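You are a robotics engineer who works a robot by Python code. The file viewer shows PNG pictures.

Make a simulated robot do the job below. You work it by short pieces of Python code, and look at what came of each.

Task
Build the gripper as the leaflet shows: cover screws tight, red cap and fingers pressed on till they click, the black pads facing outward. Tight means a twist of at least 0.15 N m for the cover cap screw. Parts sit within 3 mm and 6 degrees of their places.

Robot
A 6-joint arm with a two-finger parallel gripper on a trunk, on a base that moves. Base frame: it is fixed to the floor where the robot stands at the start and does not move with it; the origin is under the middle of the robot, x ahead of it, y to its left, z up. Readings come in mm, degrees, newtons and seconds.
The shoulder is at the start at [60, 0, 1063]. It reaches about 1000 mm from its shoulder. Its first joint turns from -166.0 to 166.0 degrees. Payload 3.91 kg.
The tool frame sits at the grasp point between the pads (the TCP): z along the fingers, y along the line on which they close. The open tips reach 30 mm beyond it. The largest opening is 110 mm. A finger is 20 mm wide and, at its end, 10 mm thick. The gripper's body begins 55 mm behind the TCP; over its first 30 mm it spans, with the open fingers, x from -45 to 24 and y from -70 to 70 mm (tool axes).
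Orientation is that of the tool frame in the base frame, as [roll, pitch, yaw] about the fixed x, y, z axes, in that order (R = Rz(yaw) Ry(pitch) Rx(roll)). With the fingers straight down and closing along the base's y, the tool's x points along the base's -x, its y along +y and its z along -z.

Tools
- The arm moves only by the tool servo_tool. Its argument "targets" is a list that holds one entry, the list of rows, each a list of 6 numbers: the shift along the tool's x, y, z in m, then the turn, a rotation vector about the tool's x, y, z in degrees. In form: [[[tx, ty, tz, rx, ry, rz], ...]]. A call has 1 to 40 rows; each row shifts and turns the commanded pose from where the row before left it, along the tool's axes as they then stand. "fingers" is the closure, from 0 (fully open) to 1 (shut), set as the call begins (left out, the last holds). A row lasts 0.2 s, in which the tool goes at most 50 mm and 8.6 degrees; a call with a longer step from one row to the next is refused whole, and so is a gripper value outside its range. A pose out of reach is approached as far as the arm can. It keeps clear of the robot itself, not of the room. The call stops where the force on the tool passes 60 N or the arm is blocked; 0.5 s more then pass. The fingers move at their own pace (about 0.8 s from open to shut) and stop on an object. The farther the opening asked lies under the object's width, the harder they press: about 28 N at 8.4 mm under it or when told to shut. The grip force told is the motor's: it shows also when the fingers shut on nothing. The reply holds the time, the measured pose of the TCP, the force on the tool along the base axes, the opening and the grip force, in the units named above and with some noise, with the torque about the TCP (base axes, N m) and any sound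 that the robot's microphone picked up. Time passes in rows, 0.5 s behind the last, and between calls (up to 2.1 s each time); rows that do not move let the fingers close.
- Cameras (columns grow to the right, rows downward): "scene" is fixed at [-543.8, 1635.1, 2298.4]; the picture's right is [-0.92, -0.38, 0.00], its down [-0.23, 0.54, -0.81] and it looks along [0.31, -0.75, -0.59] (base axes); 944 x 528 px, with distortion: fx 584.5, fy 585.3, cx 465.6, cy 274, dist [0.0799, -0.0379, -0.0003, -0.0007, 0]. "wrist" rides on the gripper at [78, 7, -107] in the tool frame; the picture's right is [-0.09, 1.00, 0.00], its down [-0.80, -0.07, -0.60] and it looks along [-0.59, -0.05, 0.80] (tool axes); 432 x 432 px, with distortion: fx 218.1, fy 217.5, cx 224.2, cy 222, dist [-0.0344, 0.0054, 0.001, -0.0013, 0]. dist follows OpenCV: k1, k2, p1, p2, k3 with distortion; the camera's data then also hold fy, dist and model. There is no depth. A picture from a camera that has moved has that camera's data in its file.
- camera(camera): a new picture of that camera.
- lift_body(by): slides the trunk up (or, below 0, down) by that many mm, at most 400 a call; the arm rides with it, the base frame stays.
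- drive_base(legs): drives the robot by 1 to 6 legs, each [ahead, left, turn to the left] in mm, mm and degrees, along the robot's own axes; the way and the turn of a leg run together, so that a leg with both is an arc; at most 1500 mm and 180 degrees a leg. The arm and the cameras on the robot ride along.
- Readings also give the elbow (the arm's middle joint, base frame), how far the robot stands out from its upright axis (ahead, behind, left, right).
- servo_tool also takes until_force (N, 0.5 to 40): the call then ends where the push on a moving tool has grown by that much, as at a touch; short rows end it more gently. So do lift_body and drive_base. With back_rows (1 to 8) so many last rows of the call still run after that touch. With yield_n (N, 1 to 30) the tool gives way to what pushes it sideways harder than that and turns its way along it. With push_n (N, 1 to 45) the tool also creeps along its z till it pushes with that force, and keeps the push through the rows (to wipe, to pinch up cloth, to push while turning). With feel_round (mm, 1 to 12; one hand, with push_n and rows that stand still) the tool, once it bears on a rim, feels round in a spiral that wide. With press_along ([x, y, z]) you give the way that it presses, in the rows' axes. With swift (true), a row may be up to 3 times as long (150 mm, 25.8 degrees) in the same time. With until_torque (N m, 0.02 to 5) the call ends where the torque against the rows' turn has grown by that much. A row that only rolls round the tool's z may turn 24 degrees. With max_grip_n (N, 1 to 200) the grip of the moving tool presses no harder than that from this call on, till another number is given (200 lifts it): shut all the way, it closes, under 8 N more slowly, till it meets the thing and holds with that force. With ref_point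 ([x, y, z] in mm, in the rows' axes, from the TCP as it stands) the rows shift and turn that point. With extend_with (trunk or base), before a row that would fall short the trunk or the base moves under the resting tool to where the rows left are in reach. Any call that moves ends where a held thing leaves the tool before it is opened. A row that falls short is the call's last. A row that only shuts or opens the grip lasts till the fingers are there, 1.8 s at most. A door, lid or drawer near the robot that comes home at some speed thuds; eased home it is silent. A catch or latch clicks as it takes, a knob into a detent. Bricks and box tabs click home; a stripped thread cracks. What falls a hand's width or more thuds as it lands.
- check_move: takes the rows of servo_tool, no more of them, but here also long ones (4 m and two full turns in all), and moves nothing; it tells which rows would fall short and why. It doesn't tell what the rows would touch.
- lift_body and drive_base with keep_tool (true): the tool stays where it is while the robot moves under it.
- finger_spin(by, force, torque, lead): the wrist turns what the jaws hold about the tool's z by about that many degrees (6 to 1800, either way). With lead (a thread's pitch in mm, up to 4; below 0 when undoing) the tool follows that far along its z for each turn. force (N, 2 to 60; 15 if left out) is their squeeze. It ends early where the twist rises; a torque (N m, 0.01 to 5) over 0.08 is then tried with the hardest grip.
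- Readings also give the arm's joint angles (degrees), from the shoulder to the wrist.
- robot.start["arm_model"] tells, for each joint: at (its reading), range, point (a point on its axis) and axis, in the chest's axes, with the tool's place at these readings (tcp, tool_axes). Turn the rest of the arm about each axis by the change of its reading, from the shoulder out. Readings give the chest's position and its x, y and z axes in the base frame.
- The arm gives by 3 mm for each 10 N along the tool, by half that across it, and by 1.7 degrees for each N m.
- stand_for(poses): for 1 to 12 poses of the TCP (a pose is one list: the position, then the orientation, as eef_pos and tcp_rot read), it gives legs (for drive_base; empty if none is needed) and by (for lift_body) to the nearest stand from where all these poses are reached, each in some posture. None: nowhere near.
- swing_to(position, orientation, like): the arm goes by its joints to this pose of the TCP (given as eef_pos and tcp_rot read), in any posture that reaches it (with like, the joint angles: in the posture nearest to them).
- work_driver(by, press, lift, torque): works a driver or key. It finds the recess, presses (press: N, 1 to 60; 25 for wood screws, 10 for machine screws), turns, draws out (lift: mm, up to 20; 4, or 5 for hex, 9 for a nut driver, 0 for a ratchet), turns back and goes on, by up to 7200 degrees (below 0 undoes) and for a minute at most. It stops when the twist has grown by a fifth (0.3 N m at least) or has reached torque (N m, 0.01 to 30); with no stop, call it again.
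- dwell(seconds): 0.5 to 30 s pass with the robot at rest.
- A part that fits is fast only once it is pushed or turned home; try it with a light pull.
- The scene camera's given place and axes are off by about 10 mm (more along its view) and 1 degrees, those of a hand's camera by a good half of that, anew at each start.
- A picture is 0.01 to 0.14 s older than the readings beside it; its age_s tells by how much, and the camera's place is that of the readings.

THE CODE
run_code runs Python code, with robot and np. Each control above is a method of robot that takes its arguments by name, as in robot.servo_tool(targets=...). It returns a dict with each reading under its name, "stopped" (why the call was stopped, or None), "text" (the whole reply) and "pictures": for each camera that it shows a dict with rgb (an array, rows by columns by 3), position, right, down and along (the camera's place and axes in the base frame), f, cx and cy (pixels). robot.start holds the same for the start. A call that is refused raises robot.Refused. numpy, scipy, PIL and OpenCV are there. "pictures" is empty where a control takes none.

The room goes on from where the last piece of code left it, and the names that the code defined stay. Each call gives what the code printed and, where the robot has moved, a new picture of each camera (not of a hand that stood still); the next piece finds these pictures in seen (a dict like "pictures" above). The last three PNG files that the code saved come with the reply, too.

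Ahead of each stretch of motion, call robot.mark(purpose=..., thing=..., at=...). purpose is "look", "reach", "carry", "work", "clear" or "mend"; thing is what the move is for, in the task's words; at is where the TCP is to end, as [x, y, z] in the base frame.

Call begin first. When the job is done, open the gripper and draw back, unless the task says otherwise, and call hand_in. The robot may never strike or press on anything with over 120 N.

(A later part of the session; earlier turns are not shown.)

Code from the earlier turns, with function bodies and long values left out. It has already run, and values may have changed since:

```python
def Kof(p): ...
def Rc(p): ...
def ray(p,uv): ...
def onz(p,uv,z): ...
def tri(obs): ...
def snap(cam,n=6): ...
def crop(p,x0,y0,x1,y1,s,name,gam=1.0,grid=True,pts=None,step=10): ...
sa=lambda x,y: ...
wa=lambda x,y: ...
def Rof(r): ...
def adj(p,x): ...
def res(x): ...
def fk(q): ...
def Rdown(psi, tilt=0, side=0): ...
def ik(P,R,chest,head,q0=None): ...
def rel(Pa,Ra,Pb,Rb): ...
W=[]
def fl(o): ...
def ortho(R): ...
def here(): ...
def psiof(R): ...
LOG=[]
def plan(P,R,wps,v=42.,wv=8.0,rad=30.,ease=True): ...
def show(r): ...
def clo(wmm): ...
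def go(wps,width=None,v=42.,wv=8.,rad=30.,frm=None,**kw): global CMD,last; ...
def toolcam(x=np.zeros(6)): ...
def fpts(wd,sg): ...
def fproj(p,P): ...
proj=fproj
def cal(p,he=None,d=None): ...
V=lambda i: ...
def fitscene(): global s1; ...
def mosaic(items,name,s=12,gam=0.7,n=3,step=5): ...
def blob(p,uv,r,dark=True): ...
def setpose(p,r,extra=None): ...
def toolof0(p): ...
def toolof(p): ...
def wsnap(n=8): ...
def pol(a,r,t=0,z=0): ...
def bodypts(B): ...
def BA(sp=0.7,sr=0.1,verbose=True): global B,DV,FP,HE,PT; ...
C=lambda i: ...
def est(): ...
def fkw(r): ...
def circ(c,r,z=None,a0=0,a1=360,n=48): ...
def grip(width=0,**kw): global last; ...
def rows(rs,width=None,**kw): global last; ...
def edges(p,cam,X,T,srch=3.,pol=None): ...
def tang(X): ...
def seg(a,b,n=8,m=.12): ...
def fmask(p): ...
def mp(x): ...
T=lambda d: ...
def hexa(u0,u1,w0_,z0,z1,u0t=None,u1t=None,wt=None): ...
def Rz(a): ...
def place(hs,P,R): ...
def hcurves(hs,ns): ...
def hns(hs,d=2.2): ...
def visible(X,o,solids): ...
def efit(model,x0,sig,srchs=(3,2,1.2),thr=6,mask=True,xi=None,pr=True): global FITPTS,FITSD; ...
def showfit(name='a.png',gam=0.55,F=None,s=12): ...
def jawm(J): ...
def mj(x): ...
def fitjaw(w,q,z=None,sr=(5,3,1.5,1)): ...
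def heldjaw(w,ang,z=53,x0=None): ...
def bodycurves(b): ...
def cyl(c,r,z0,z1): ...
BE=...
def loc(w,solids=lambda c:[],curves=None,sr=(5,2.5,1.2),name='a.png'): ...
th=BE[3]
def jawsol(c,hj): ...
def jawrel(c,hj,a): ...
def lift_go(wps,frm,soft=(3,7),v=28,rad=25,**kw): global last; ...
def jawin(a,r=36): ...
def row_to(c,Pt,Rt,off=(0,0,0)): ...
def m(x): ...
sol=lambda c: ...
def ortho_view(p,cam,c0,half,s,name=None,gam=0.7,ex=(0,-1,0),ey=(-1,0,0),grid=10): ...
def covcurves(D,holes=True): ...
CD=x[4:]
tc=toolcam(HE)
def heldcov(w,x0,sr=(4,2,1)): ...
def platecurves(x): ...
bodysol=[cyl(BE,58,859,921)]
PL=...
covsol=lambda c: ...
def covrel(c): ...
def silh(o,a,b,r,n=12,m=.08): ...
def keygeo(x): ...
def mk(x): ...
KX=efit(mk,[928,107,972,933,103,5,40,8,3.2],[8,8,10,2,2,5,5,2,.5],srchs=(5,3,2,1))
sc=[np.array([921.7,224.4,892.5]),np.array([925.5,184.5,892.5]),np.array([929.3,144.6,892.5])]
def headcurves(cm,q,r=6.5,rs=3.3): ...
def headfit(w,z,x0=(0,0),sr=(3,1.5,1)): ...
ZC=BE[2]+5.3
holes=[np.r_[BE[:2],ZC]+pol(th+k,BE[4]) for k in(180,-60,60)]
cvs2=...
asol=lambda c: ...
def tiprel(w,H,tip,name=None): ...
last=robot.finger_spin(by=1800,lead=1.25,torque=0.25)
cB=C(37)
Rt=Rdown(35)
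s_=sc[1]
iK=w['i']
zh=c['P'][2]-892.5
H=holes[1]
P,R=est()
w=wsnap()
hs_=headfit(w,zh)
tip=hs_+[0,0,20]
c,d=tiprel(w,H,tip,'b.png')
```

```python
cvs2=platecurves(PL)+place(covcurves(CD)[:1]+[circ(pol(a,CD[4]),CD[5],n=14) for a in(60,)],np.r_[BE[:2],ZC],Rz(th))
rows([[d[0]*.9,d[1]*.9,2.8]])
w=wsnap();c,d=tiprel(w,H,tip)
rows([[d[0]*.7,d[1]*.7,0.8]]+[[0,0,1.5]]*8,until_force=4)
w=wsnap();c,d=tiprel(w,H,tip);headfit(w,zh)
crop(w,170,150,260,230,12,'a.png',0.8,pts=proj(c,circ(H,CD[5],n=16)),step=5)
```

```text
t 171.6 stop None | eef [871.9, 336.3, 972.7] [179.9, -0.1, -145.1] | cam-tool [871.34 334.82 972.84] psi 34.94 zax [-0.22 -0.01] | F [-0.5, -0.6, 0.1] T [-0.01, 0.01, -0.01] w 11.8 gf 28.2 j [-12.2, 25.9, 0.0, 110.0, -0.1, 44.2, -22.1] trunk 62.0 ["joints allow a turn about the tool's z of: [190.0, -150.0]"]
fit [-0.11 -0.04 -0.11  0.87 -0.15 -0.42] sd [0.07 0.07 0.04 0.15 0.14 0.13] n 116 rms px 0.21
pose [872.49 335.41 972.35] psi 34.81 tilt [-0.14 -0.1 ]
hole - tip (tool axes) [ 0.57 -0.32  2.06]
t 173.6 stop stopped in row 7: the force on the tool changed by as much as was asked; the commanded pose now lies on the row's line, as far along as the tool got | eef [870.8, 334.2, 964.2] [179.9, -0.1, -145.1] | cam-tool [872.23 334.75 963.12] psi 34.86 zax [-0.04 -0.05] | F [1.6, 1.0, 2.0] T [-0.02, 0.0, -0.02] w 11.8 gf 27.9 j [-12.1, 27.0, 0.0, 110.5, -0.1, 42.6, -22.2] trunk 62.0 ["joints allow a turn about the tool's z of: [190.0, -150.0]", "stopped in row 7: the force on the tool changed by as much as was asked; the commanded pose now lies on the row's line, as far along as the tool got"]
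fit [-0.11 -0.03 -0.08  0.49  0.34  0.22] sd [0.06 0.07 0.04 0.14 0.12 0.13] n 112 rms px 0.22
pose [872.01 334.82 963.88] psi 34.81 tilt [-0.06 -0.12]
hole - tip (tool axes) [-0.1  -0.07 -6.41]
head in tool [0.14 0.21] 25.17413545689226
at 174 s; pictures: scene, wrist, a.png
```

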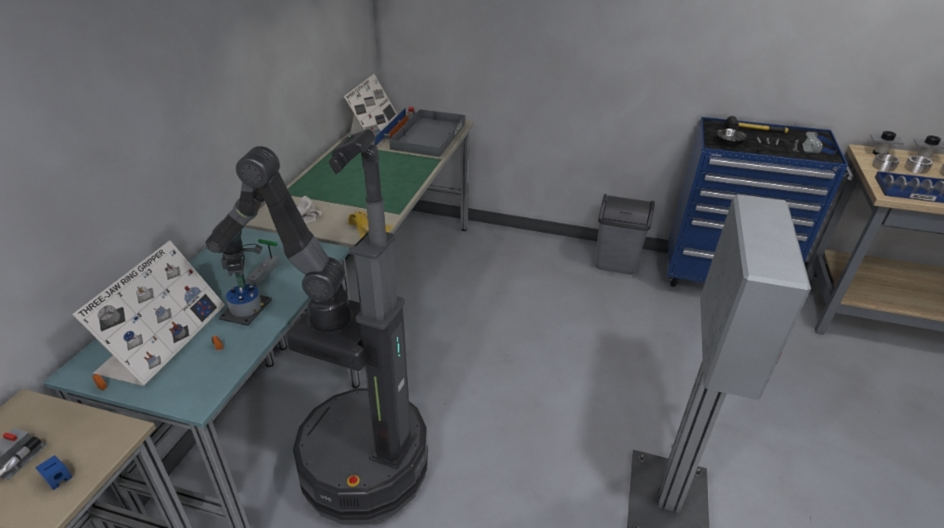

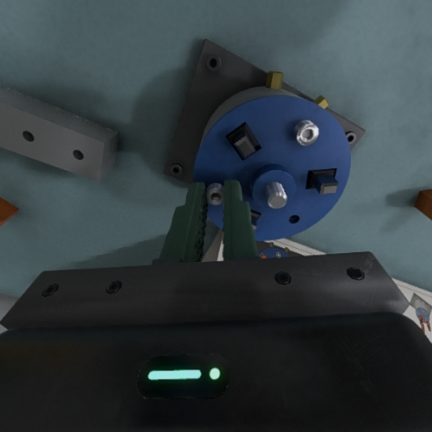

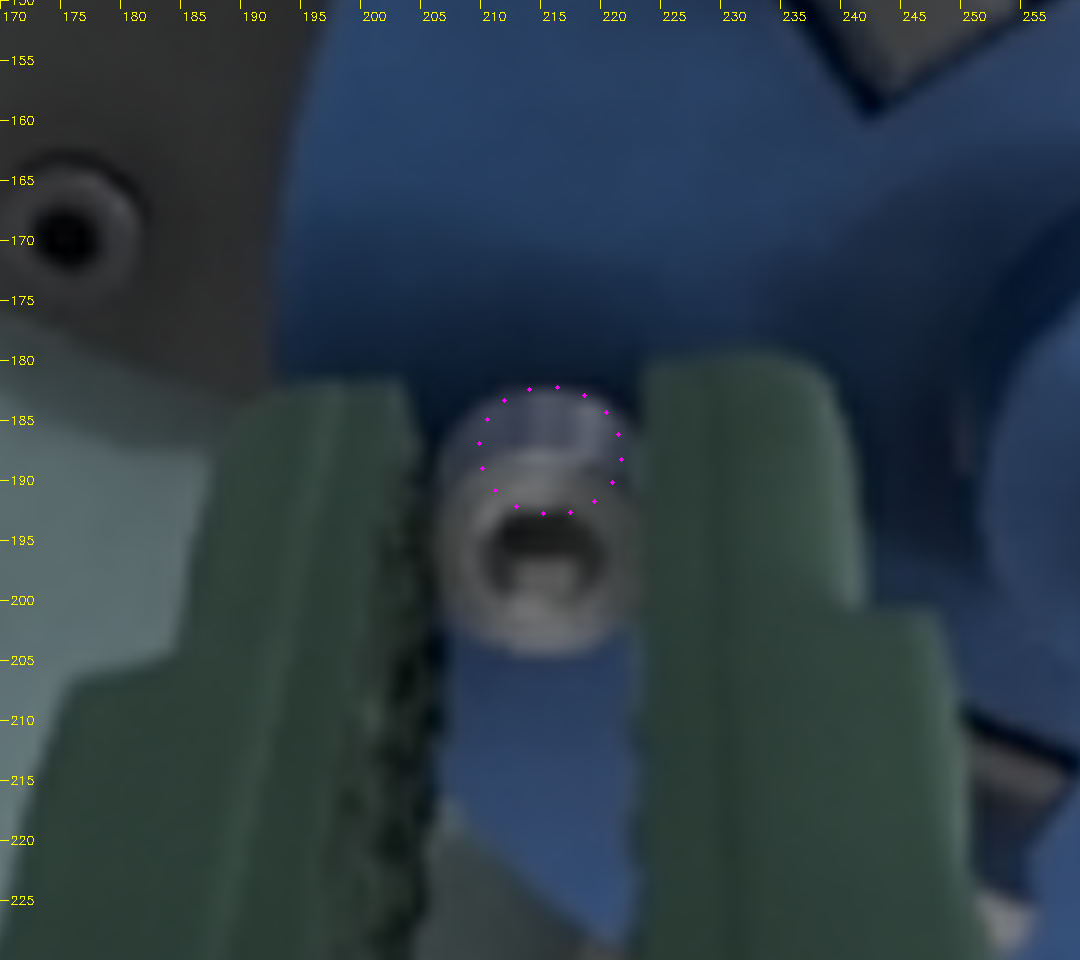

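```python
robot.mark(purpose='work',thing='cover screw',at=[H[0],H[1],959])
last=robot.finger_spin(by=1800,lead=1.25,torque=0.2);show(last)
w=wsnap();c=loc(w,asol,cvs2,name=None)
crop(w,170,150,260,230,12,'a.png',0.8,pts=proj(c,np.vstack([circ(H+[0,0,8],3.25,n=16),circ(H+[0,0,7.5],6.4,n=24)])),step=5)
```

```text
t 241.7 stop it turns too hard, or the strokes slip, at about 0.13 N m | eef [870.8, 332.8, 958.4] [179.4, -0.7, -142.2] | cam-tool [871.11 334.31 957.72] psi 37.91 zax [-1.08  0.06] | F [-1.0, -0.6, -0.2] T [0.02, -0.01, -0.02] w 21.2 gf 0.0 j [-11.9, 28.0, 0.0, 110.2, 0.3, 42.7, -25.7] trunk 62.0 ['mean force: [0.26, 0.17, 0.25]', 'fingers rolled: 1471.0', 'strokes: 12', 'stopped: it turns too hard, or the strokes slip, at about 0.13 N m']
fit [-0.11 -0.04 -0.03  0.73  0.55  0.29] sd [0.06 0.07 0.04 0.13 0.11 0.12] n 110 rms px 0.19
pose [871.69 334.11 958.36] psi 37.83 tilt [-0.96 -0.06]
at 242 s; pictures: scene, wrist, a.png
```

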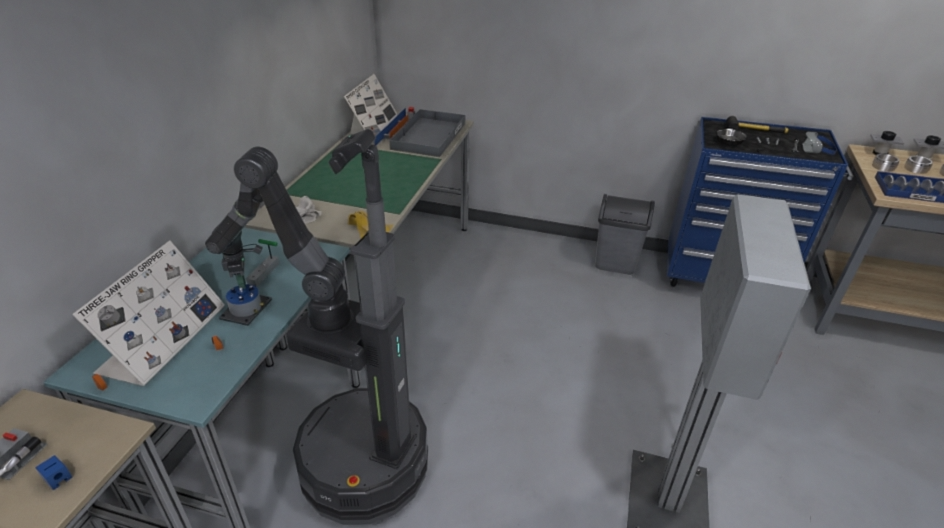

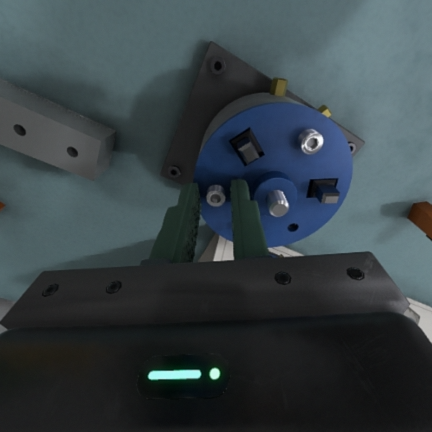

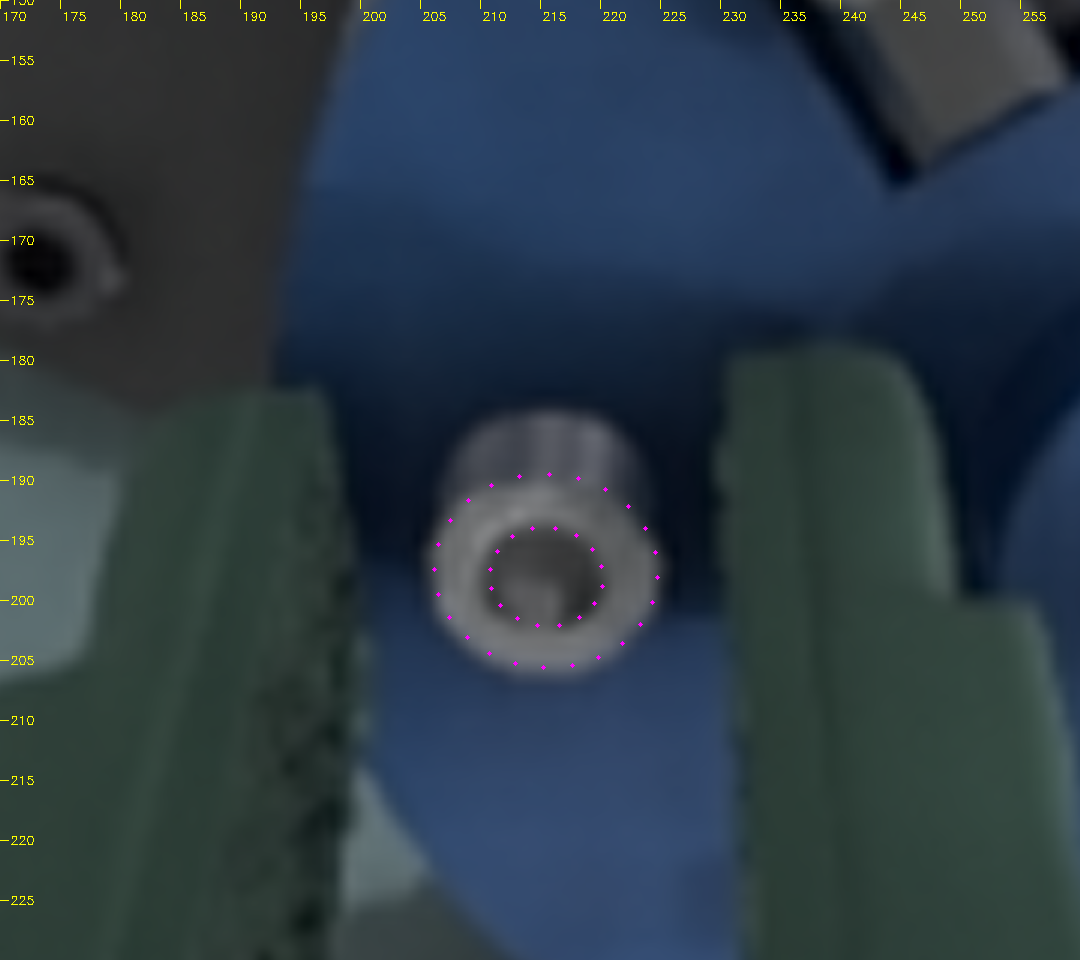

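```python
P,R=c['P'],c['R'];Rt=Rdown(95.4);s_=sc[2]
robot.mark(purpose='reach',thing='cover screw',at=[s_[0],s_[1],916])
lift_go([([P[0],P[1],988],Rdown(42)),([s_[0],s_[1],975],Rt),([s_[0],s_[1],925],Rt)],(P,R),soft=(8,),v=32,rad=14,fingers=clo(25))
w=wsnap();c=cal(w)
d=c['R'].T@(s_-c['P']);print(d)
hs_=headfit(w,d[2],d[:2]);showfit(s=20,gam=.8)
```

```text
t 244.3 stop None | eef [926.9, 142.6, 924.0] [179.8, 0.4, -84.6] | cam-tool [926.17 143.97 923.34] psi 95.42 zax [-0.23  0.24] | F [-0.1, -0.1, 0.2] T [0.0, -0.01, 0.0] w 25.6 gf 0.0 j [15.2, 40.0, 0.0, 96.4, 0.3, 43.8, -110.4] trunk 62.0 ["joints allow a turn about the tool's z of: [280.0, -60.0]"]
[-0.21 -2.84 31.16]
head in tool [-0.09 -2.81] 31.16054052102813
at 244 s; pictures: scene, wrist, a.png
```

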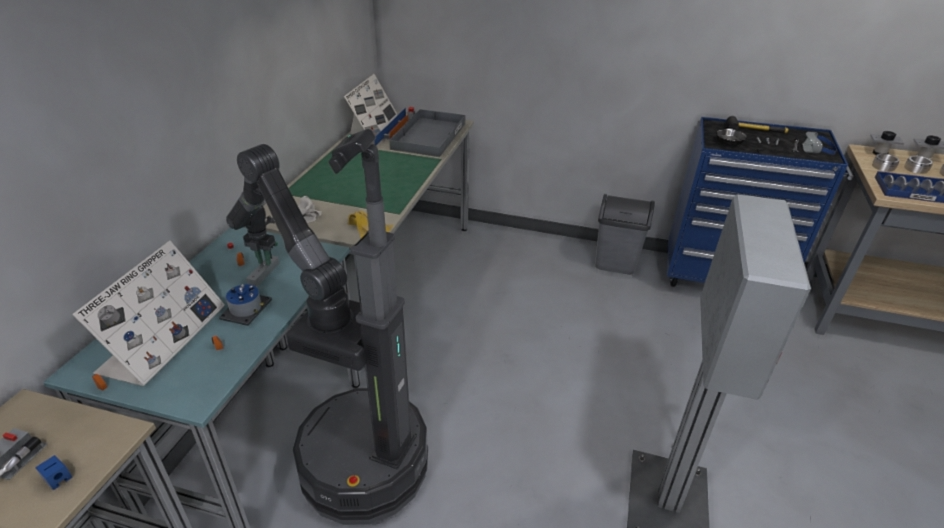

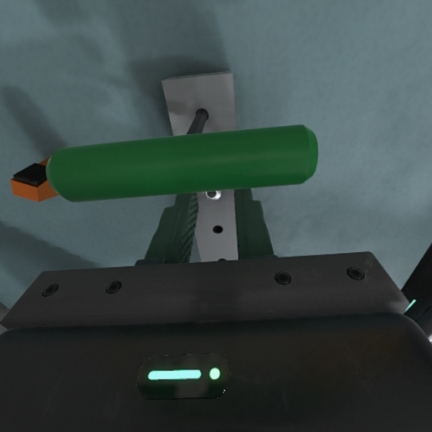

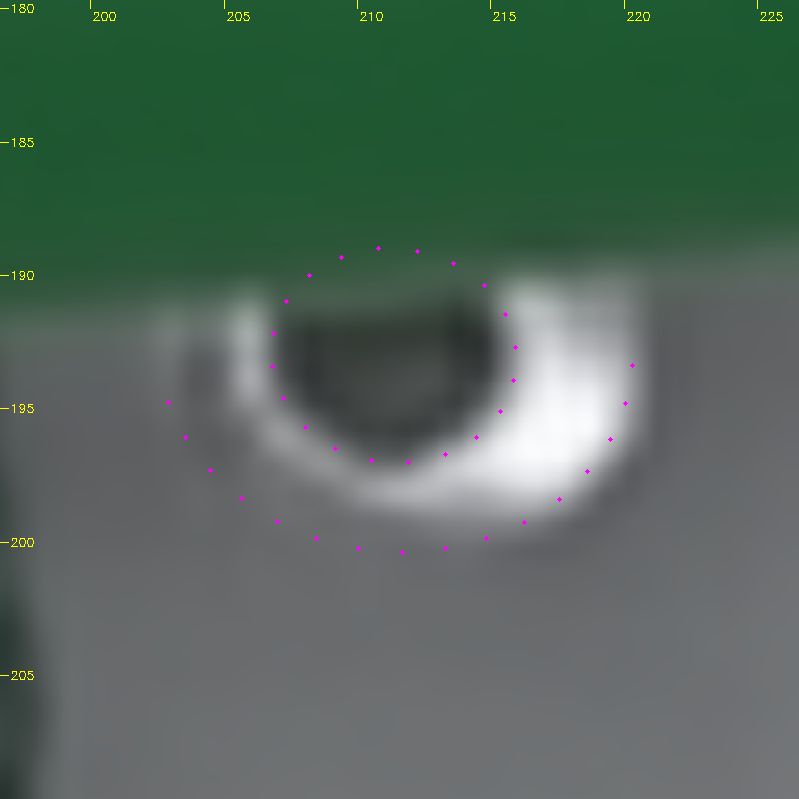

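```python
iK2=w['i']
rows([[hs_[0],hs_[1]*.85,4],[0,0,hs_[2]-23.3-4]])
grip(0)
w=wsnap();iK3=w['i'];zh=np.mean([LOG[-1][0]['eef_pos'][2],LOG[-2][0]['eef_pos'][2],LOG[-1][1][2],LOG[-2][1][2]])-892.5
H=holes[2];Rt=Rdown(25)
robot.mark(purpose='carry',thing='cover screw',at=[H[0],H[1],962])
P,R=est()
lift_go([([P[0]-2,P[1]+10,985],Rdown(95)),([H[0]+10,H[1]-60,1008],Rdown(35)),([H[0],H[1],1000],Rt),([H[0],H[1],974],Rt)],(P,R),soft=(3,6,9),v=30,rad=20)
w=wsnap();hs_=headfit(w,zh);tip=hs_+[0,0,20]
cvs2=platecurves(PL)+place(covcurves(CD)[:2],np.r_[BE[:2],ZC],Rz(th))
asol=lambda c:[cyl(BE,55,859,ZC-.5),cyl(BE,14.5,ZC,936.5),cyl(BE,7,ZC,953)]+[cyl(BE[:3]+pol(th+120*k,36.5),8,ZC,941) for k in range(3)]+[cyl(h,7,ZC,934) for h in holes]
c,d=tiprel(w,H,tip,'b.png')
crop(w,180,140,250,215,14,'a.png',0.8,pts=np.vstack([proj(tc,circ(tip,4,None,-90,90,9)),proj(c,circ(H,CD[5],n=16))]),step=5)
```

```text
t 244.9 stop None | eef [931.6, 143.7, 916.2] [179.9, 0.3, -84.7] | cam-tool [929.98 143.39 916.01] psi 95.38 zax [-0.2   0.15] | F [-0.4, 0.1, 0.3] T [0.0, 0.01, 0.0] w 25.6 gf 0.1 j [15.1, 41.0, 0.0, 96.2, 0.3, 43.0, -110.2] trunk 62.0 ["joints allow a turn about the tool's z of: [280.0, -60.0]"]
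t 245.7 stop None | eef [931.0, 144.5, 917.4] [179.9, 0.3, -84.7] | cam-tool [930.08 145.45 916.22] psi 95.41 zax [-0.23  0.23] | F [-0.3, 0.7, 0.8] T [0.01, -0.01, 0.0] w 12.4 gf 27.8 j [15.0, 41.0, 0.0, 96.1, 0.3, 43.1, -110.1] trunk 62.0 ['mean force: [0.2, -0.05, -0.31]', "joints allow a turn about the tool's z of: [280.0, -60.0]"]
t 249.5 stop None | eef [865.4, 402.7, 973.9] [180.0, -0.1, -155.1] | cam-tool [865.92 401.98 974.13] psi 25.05 zax [-0.06 -0.01] | F [1.2, 0.3, 0.5] T [-0.03, -0.02, -0.04] w 12.4 gf 27.8 j [-22.7, 26.0, 0.0, 109.5, -0.1, 44.6, -1.7] trunk 62.0 ["joints allow a turn about the tool's z of: [170.0, -170.0]"]
head in tool [ 1.29 -0.32] 23.957473292264694
fit [-0.04  0.13 -0.01  0.99  0.06 -0.45] sd [0.05 0.06 0.04 0.12 0.09 0.12] n 140 rms px 0.24
pose [866.65 402.39 973.56] psi 24.96 tilt [-0.2  -0.06]
hole - tip (tool axes) [-0.86  1.94  4.49]
at 249 s; pictures: scene, wrist, b.png, a.png
```

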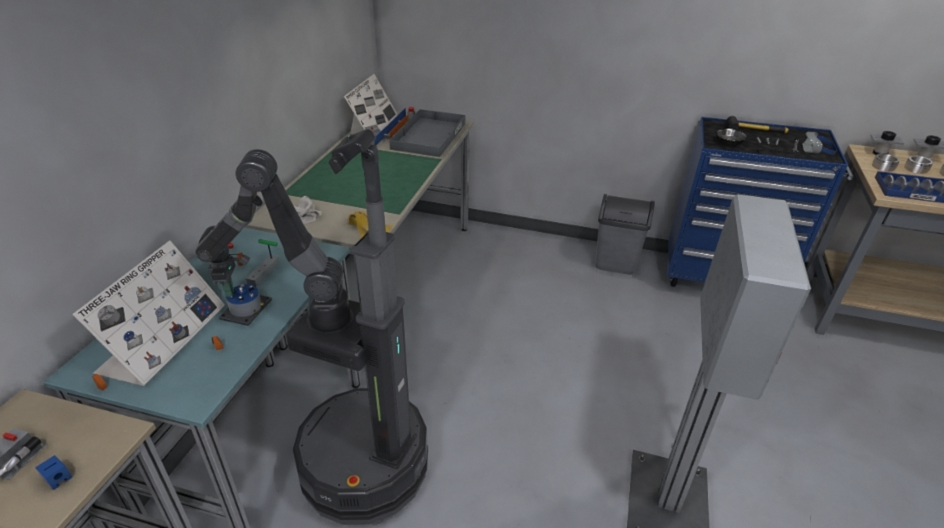

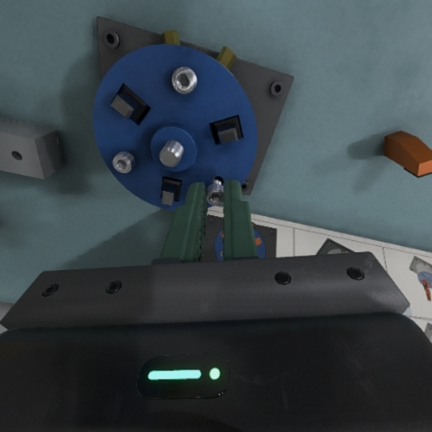

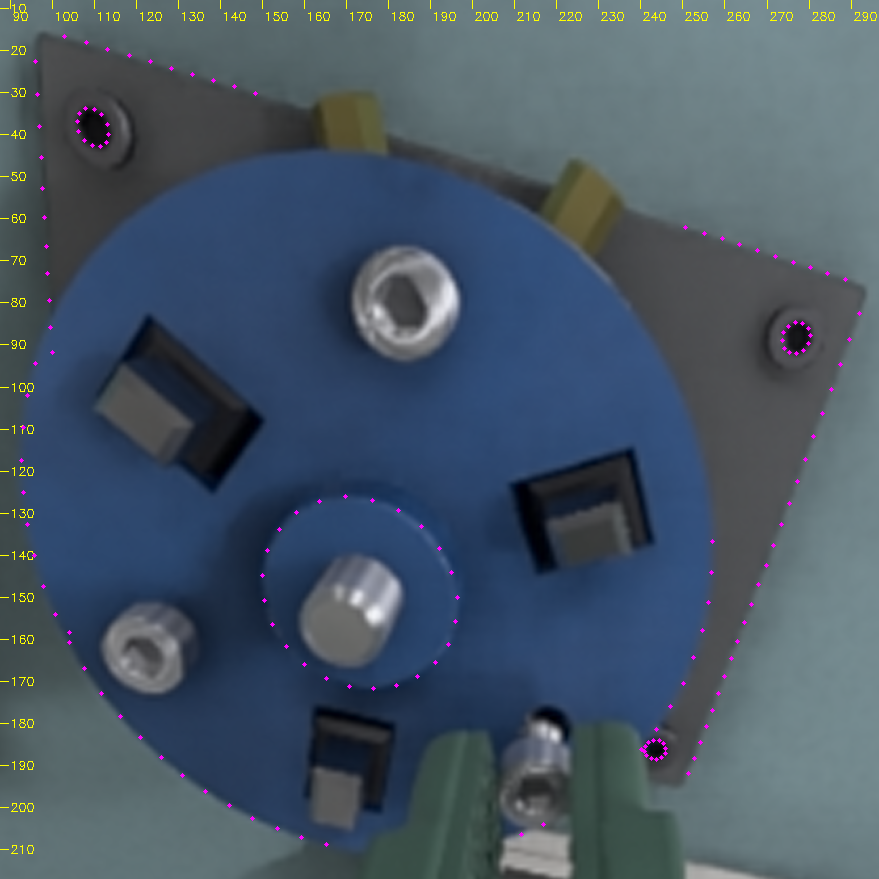

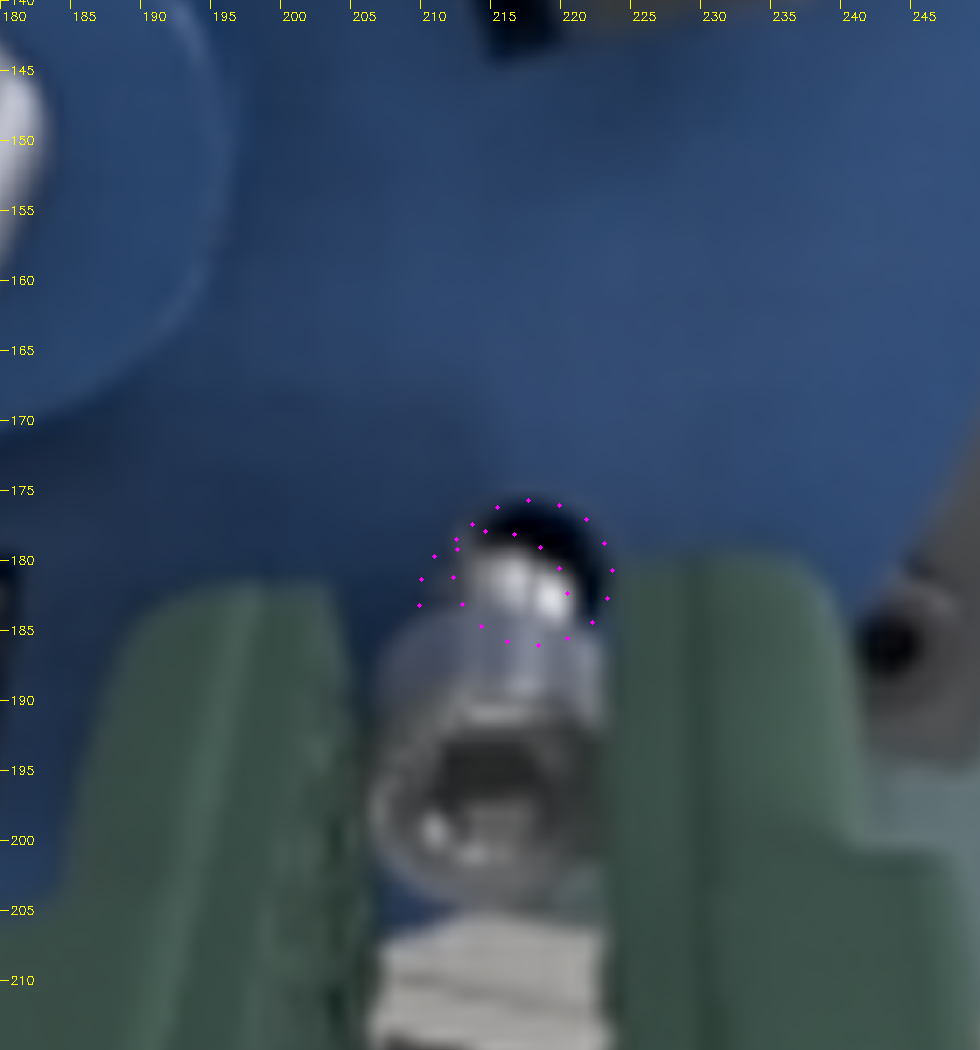

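```python
tip=np.array([0.5,0.15,44.2]);d=c['R'].T@(H-c['P'])-tip
rows([[d[0]*.9,d[1]*.9,2.8]])
w=wsnap();c,d=tiprel(w,H,tip)
rows([[d[0]*.7,d[1]*.7,0.8]]+[[0,0,1.5]]*8,until_force=4)
w=wsnap();c,d=tiprel(w,H,tip)
crop(w,170,150,260,230,12,'a.png',0.8,pts=proj(c,circ(H,CD[5],n=16)),step=5)
```

```text
t 250.7 stop None | eef [864.3, 403.3, 970.9] [-179.9, -0.2, -155.0] | cam-tool [865.1  401.66 970.04] psi 25.00 zax [-0.14 -0.2 ] | F [0.1, -0.5, 0.4] T [-0.03, 0.01, -0.02] w 12.4 gf 28.4 j [-22.9, 26.3, 0.0, 109.8, -0.1, 43.9, -1.6] trunk 62.0 ["joints allow a turn about the tool's z of: [170.0, -170.0]"]
fit [ 0.03  0.09  0.    0.53  0.41 -0.28] sd [0.05 0.06 0.04 0.11 0.09 0.12] n 130 rms px 0.24
pose [865.23 402.89 970.18] psi 25.00 tilt [-0.22 -0.16]
hole - tip (tool axes) [-1.18  0.48  0.86]
t 252.4 stop stopped in row 6: the force on the tool changed by as much as was asked; the commanded pose now lies on the row's line, as far along as the tool got | eef [866.5, 404.2, 963.7] [-179.9, -0.3, -155.0] | cam-tool [867.19 404.03 963.41] psi 25.07 zax [-0.17 -0.15] | F [-2.6, -0.9, 1.7] T [-0.03, 0.06, -0.02] w 12.3 gf 27.7 j [-23.0, 27.5, 0.0, 109.8, -0.2, 42.9, -1.5] trunk 62.0 ["joints allow a turn about the tool's z of: [170.0, -170.0]", "stopped in row 6: the force on the tool changed by as much as was asked; the commanded pose now lies on the row's line, as far along as the tool got"]
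fit [ 0.01  0.14 -0.01 -0.15  0.19 -0.3 ] sd [0.05 0.06 0.04 0.11 0.08 0.11] n 131 rms px 0.23
pose [866.7  404.3  963.26] psi 25.03 tilt [-0.34 -0.17]
hole - tip (tool axes) [ 0.71 -0.21 -6.05]
at 252 s; pictures: scene, wrist, a.png
```

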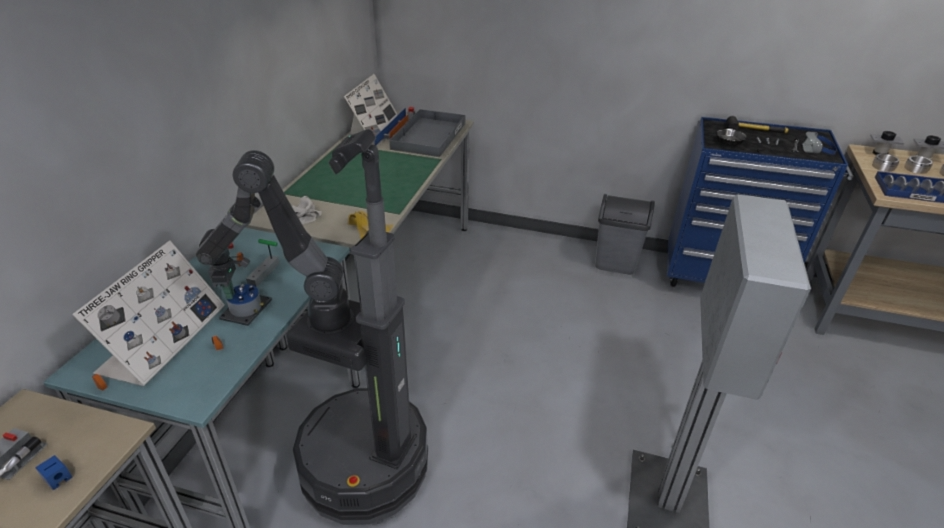

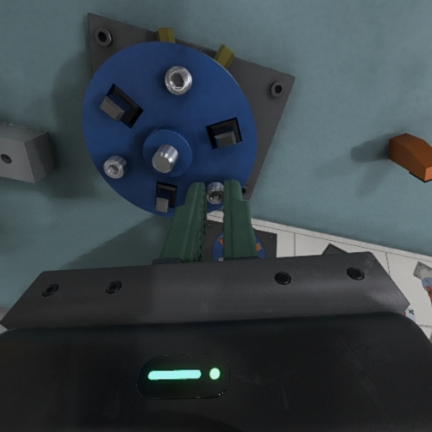

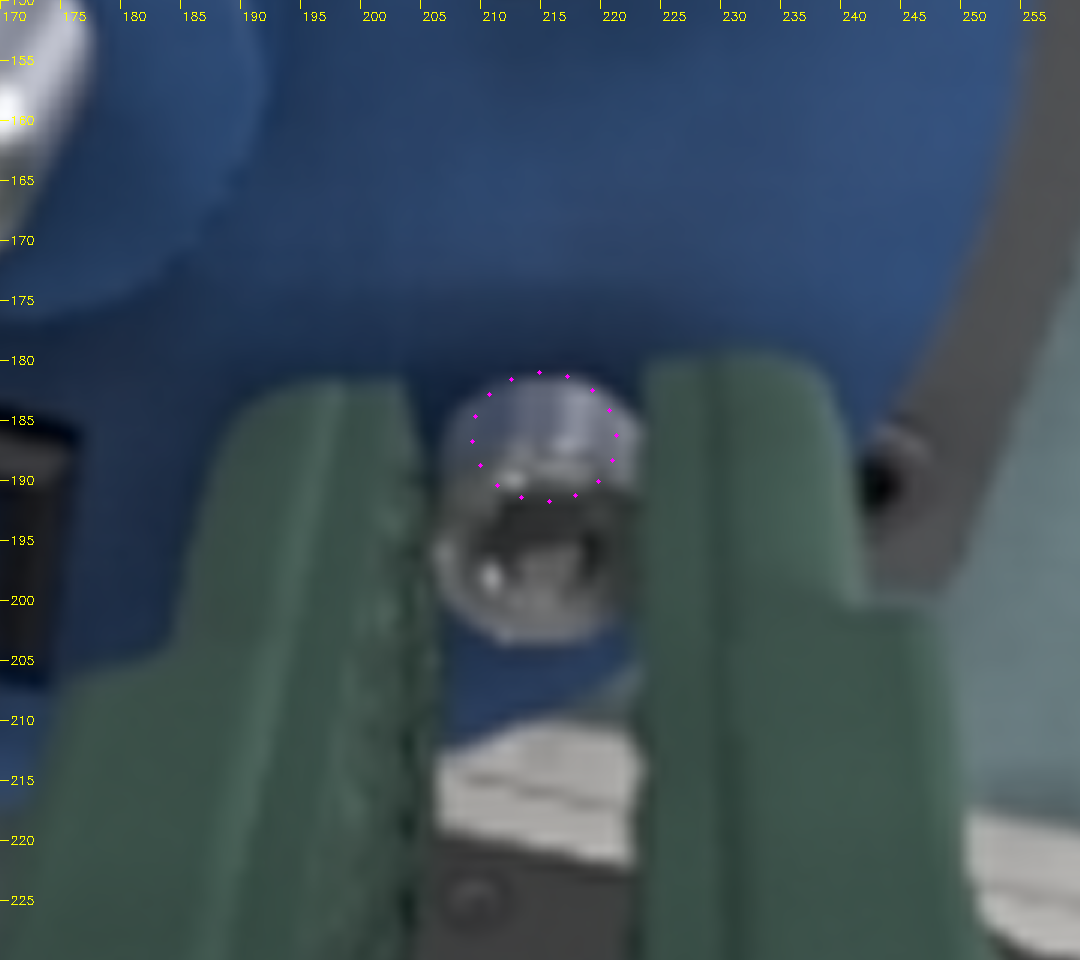

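```python
robot.mark(purpose='work',thing='cover screw',at=[H[0],H[1],958])
rows([[0.9,0,0.1]])
last=robot.finger_spin(by=1800,lead=1.25,torque=0.12);show(last)
w=wsnap();c=loc(w,asol,cvs2,name=None)
crop(w,170,150,260,230,12,'a.png',0.8,pts=proj(c,np.vstack([circ(H+[0,0,8],3.25,n=16),circ(H+[0,0,7.5],6.4,n=24)])),step=5)
ii=[2,iK,iK2,iK3,36];cams={i:C(i) for i in ii}
def mk2(x):
    top,foot,ax,h=keygeo(x);o=[]
    for n,i in enumerate(ii):
        cm=cal(W[i],None,np.r_[0,0,0,x[9+3*n:12+3*n]]+DV.get(i,np.zeros(6)));cs=silh(cm['position'],top-h*36,top+h*36,x[7],16)+silh(cm['position'],foot,top-ax*25,x[8])+[circ(foot,3.7,n=14)]
        hsol=np.array([top+h*s*40+ax*u+np.cross(ax,h)*v for s in(-1,1) for u,v in[(8,0),(0,8),(-8,0),(0,-8),(5.6,5.6),(-5.6,5.6),(5.6,-5.6),(-5.6,-5.6)]])
        o.append((W[i],cm,cs,[hsol,np.vstack([circ(foot,2.6,885),circ(top,2.6)])]))
    return o
KX2=efit(mk2,np.r_[KX,np.zeros(15)],[3,3,3,2,2,3,.1,1,.5]+[.6]*15,srchs=(6,4,2,1));showfit('b.png')
```

```text
t 252.7 stop None | eef [866.5, 404.1, 963.7] [-179.9, -0.3, -155.0] | cam-tool [867.21 404.   963.4 ] psi 25.08 zax [-0.11 -0.12] | F [0.4, -0.4, -2.0] T [-0.07, -0.01, 0.05] w 12.3 gf 27.9 j [-23.0, 27.4, 0.0, 109.9, -0.2, 42.8, -1.5] trunk 62.0 ["joints allow a turn about the tool's z of: [170.0, -170.0]"]
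t 315.7 stop the twist at the wrist rose to the torque asked for | eef [864.4, 403.8, 961.0] [179.8, -0.3, -131.5] | cam-tool [864.68 402.27 960.5 ] psi 48.44 zax [-0.37 -0.14] | F [0.0, 0.0, -0.3] T [-0.02, 0.02, -0.02] w 21.0 gf 0.0 j [-22.9, 27.7, 0.0, 110.1, 0.0, 42.5, -25.2] trunk 62.0 ['mean force: [0.24, -0.08, 0.85]', 'fingers rolled: 1468.0', 'strokes: 11', 'stopped: the twist at the wrist rose to the torque asked for']
fit [-0.15  0.06  0.02  0.71  0.76 -0.53] sd [0.04 0.06 0.05 0.09 0.07 0.11] n 109 rms px 0.18
pose [865.25 403.79 960.22] psi 48.49 tilt [-0.42 -0.26]
fit [934.25  94.48 961.74 934.28  94.36   5.38  39.17   8.8    3.11  -0.04  -0.25   0.32   0.12   0.68  -0.76   0.25   0.33  -0.23  -0.09  -0.6   -0.13  -0.26
   0.03   0.12] sd [0.29 0.3  0.18 0.28 0.29 0.05 0.1  0.04 0.03 0.29 0.4  0.44 0.34 0.32 0.42 0.28 0.3  0.36 0.28 0.3  0.34 0.35 0.42 0.44] n 260 rms px 0.21
at 316 s; pictures: scene, wrist, a.png, b.png
```

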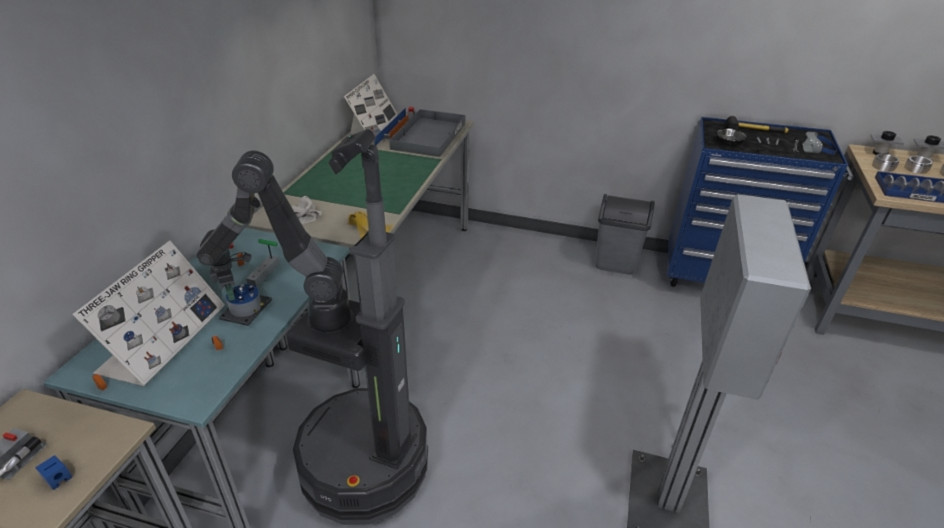

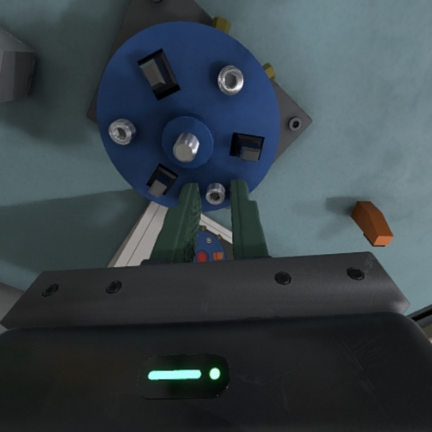

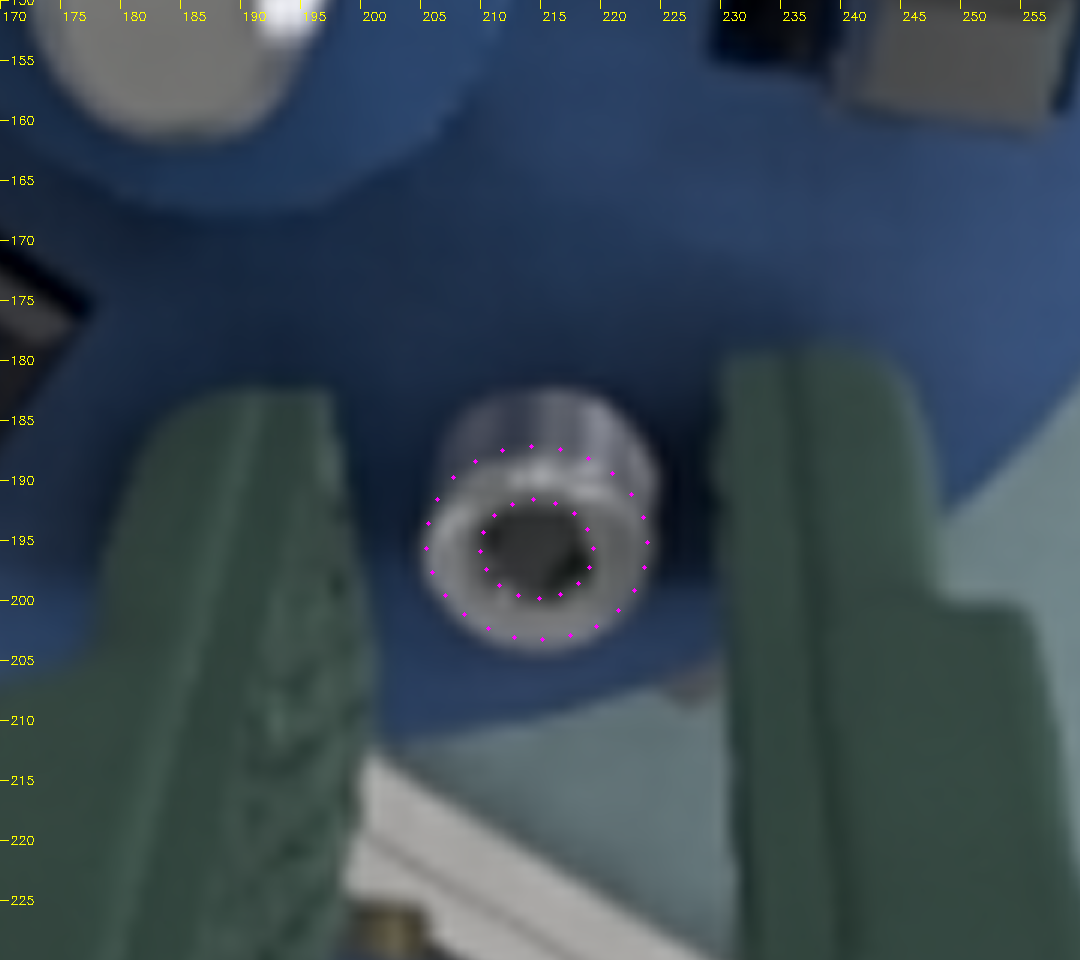

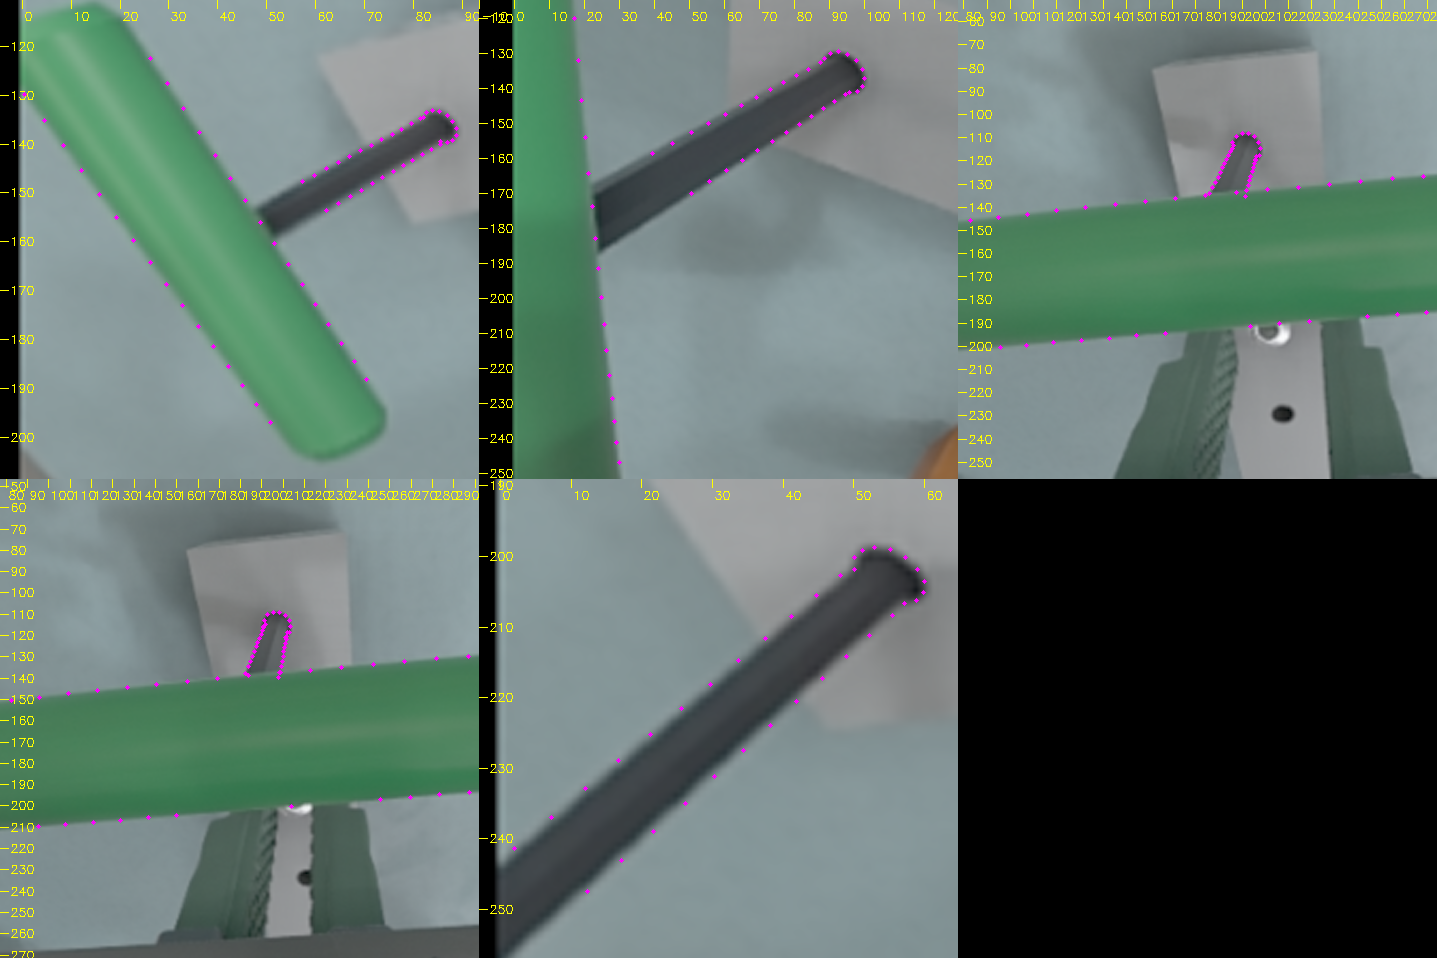

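```python
iB3=w['i']
P,R=c['P'],c['R'];Rt=Rdown(5.4);K=KX2[:3].copy()
robot.mark(purpose='reach',thing='hex key',at=[K[0],K[1],937])
lift_go([([P[0],P[1],1000],Rdown(46)),([K[0],K[1],1030],Rt),([K[0],K[1],946],Rt)],(P,R),soft=(8,),v=35,rad=14,fingers=clo(27.5))if False else None
rs=plan(P,R,[([P[0],P[1],978],Rdown(48))],v=20,ease=False);last=robot.servo_tool(targets=[rs]);show(last)
go([([P[0]+2,P[1]-8,1003],Rdown(44)),([K[0],K[1],1030],Rt),([K[0],K[1],946],Rt)],frm=est(),v=35,rad=14,width=38)
w=wsnap();c=cal(w)
crop(w,120,60,320,270,6,'a.png',0.8)
```

```text
t 316.4 stop None | eef [866.3, 404.1, 979.7] [180.0, 0.1, -132.1] | cam-tool [866.57 403.69 980.19] psi 48.09 zax [0.03 0.06] | F [-0.5, -0.7, 0.0] T [-0.02, 0.02, 0.0] w 21.0 gf 0.0 j [-22.7, 25.3, 0.0, 109.2, 0.0, 45.4, -24.8] trunk 62.0 ["joints allow a turn about the tool's z of: [190.0, -140.0]"]
t 319.9 stop None | eef [932.1, 95.1, 943.0] [179.7, 0.3, -174.6] | cam-tool [931.14  93.64 943.25] psi 5.64 zax [0.18 0.4 ] | F [-0.3, -0.3, -0.6] T [0.03, -0.02, 0.01] w 37.9 gf 0.1 j [20.8, 39.9, 0.0, 91.6, 0.4, 48.4, -26.2] trunk 62.0 ["joints allow a turn about the tool's z of: [190.0, -140.0]"]
at 320 s; pictures: scene, wrist, a.png
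```

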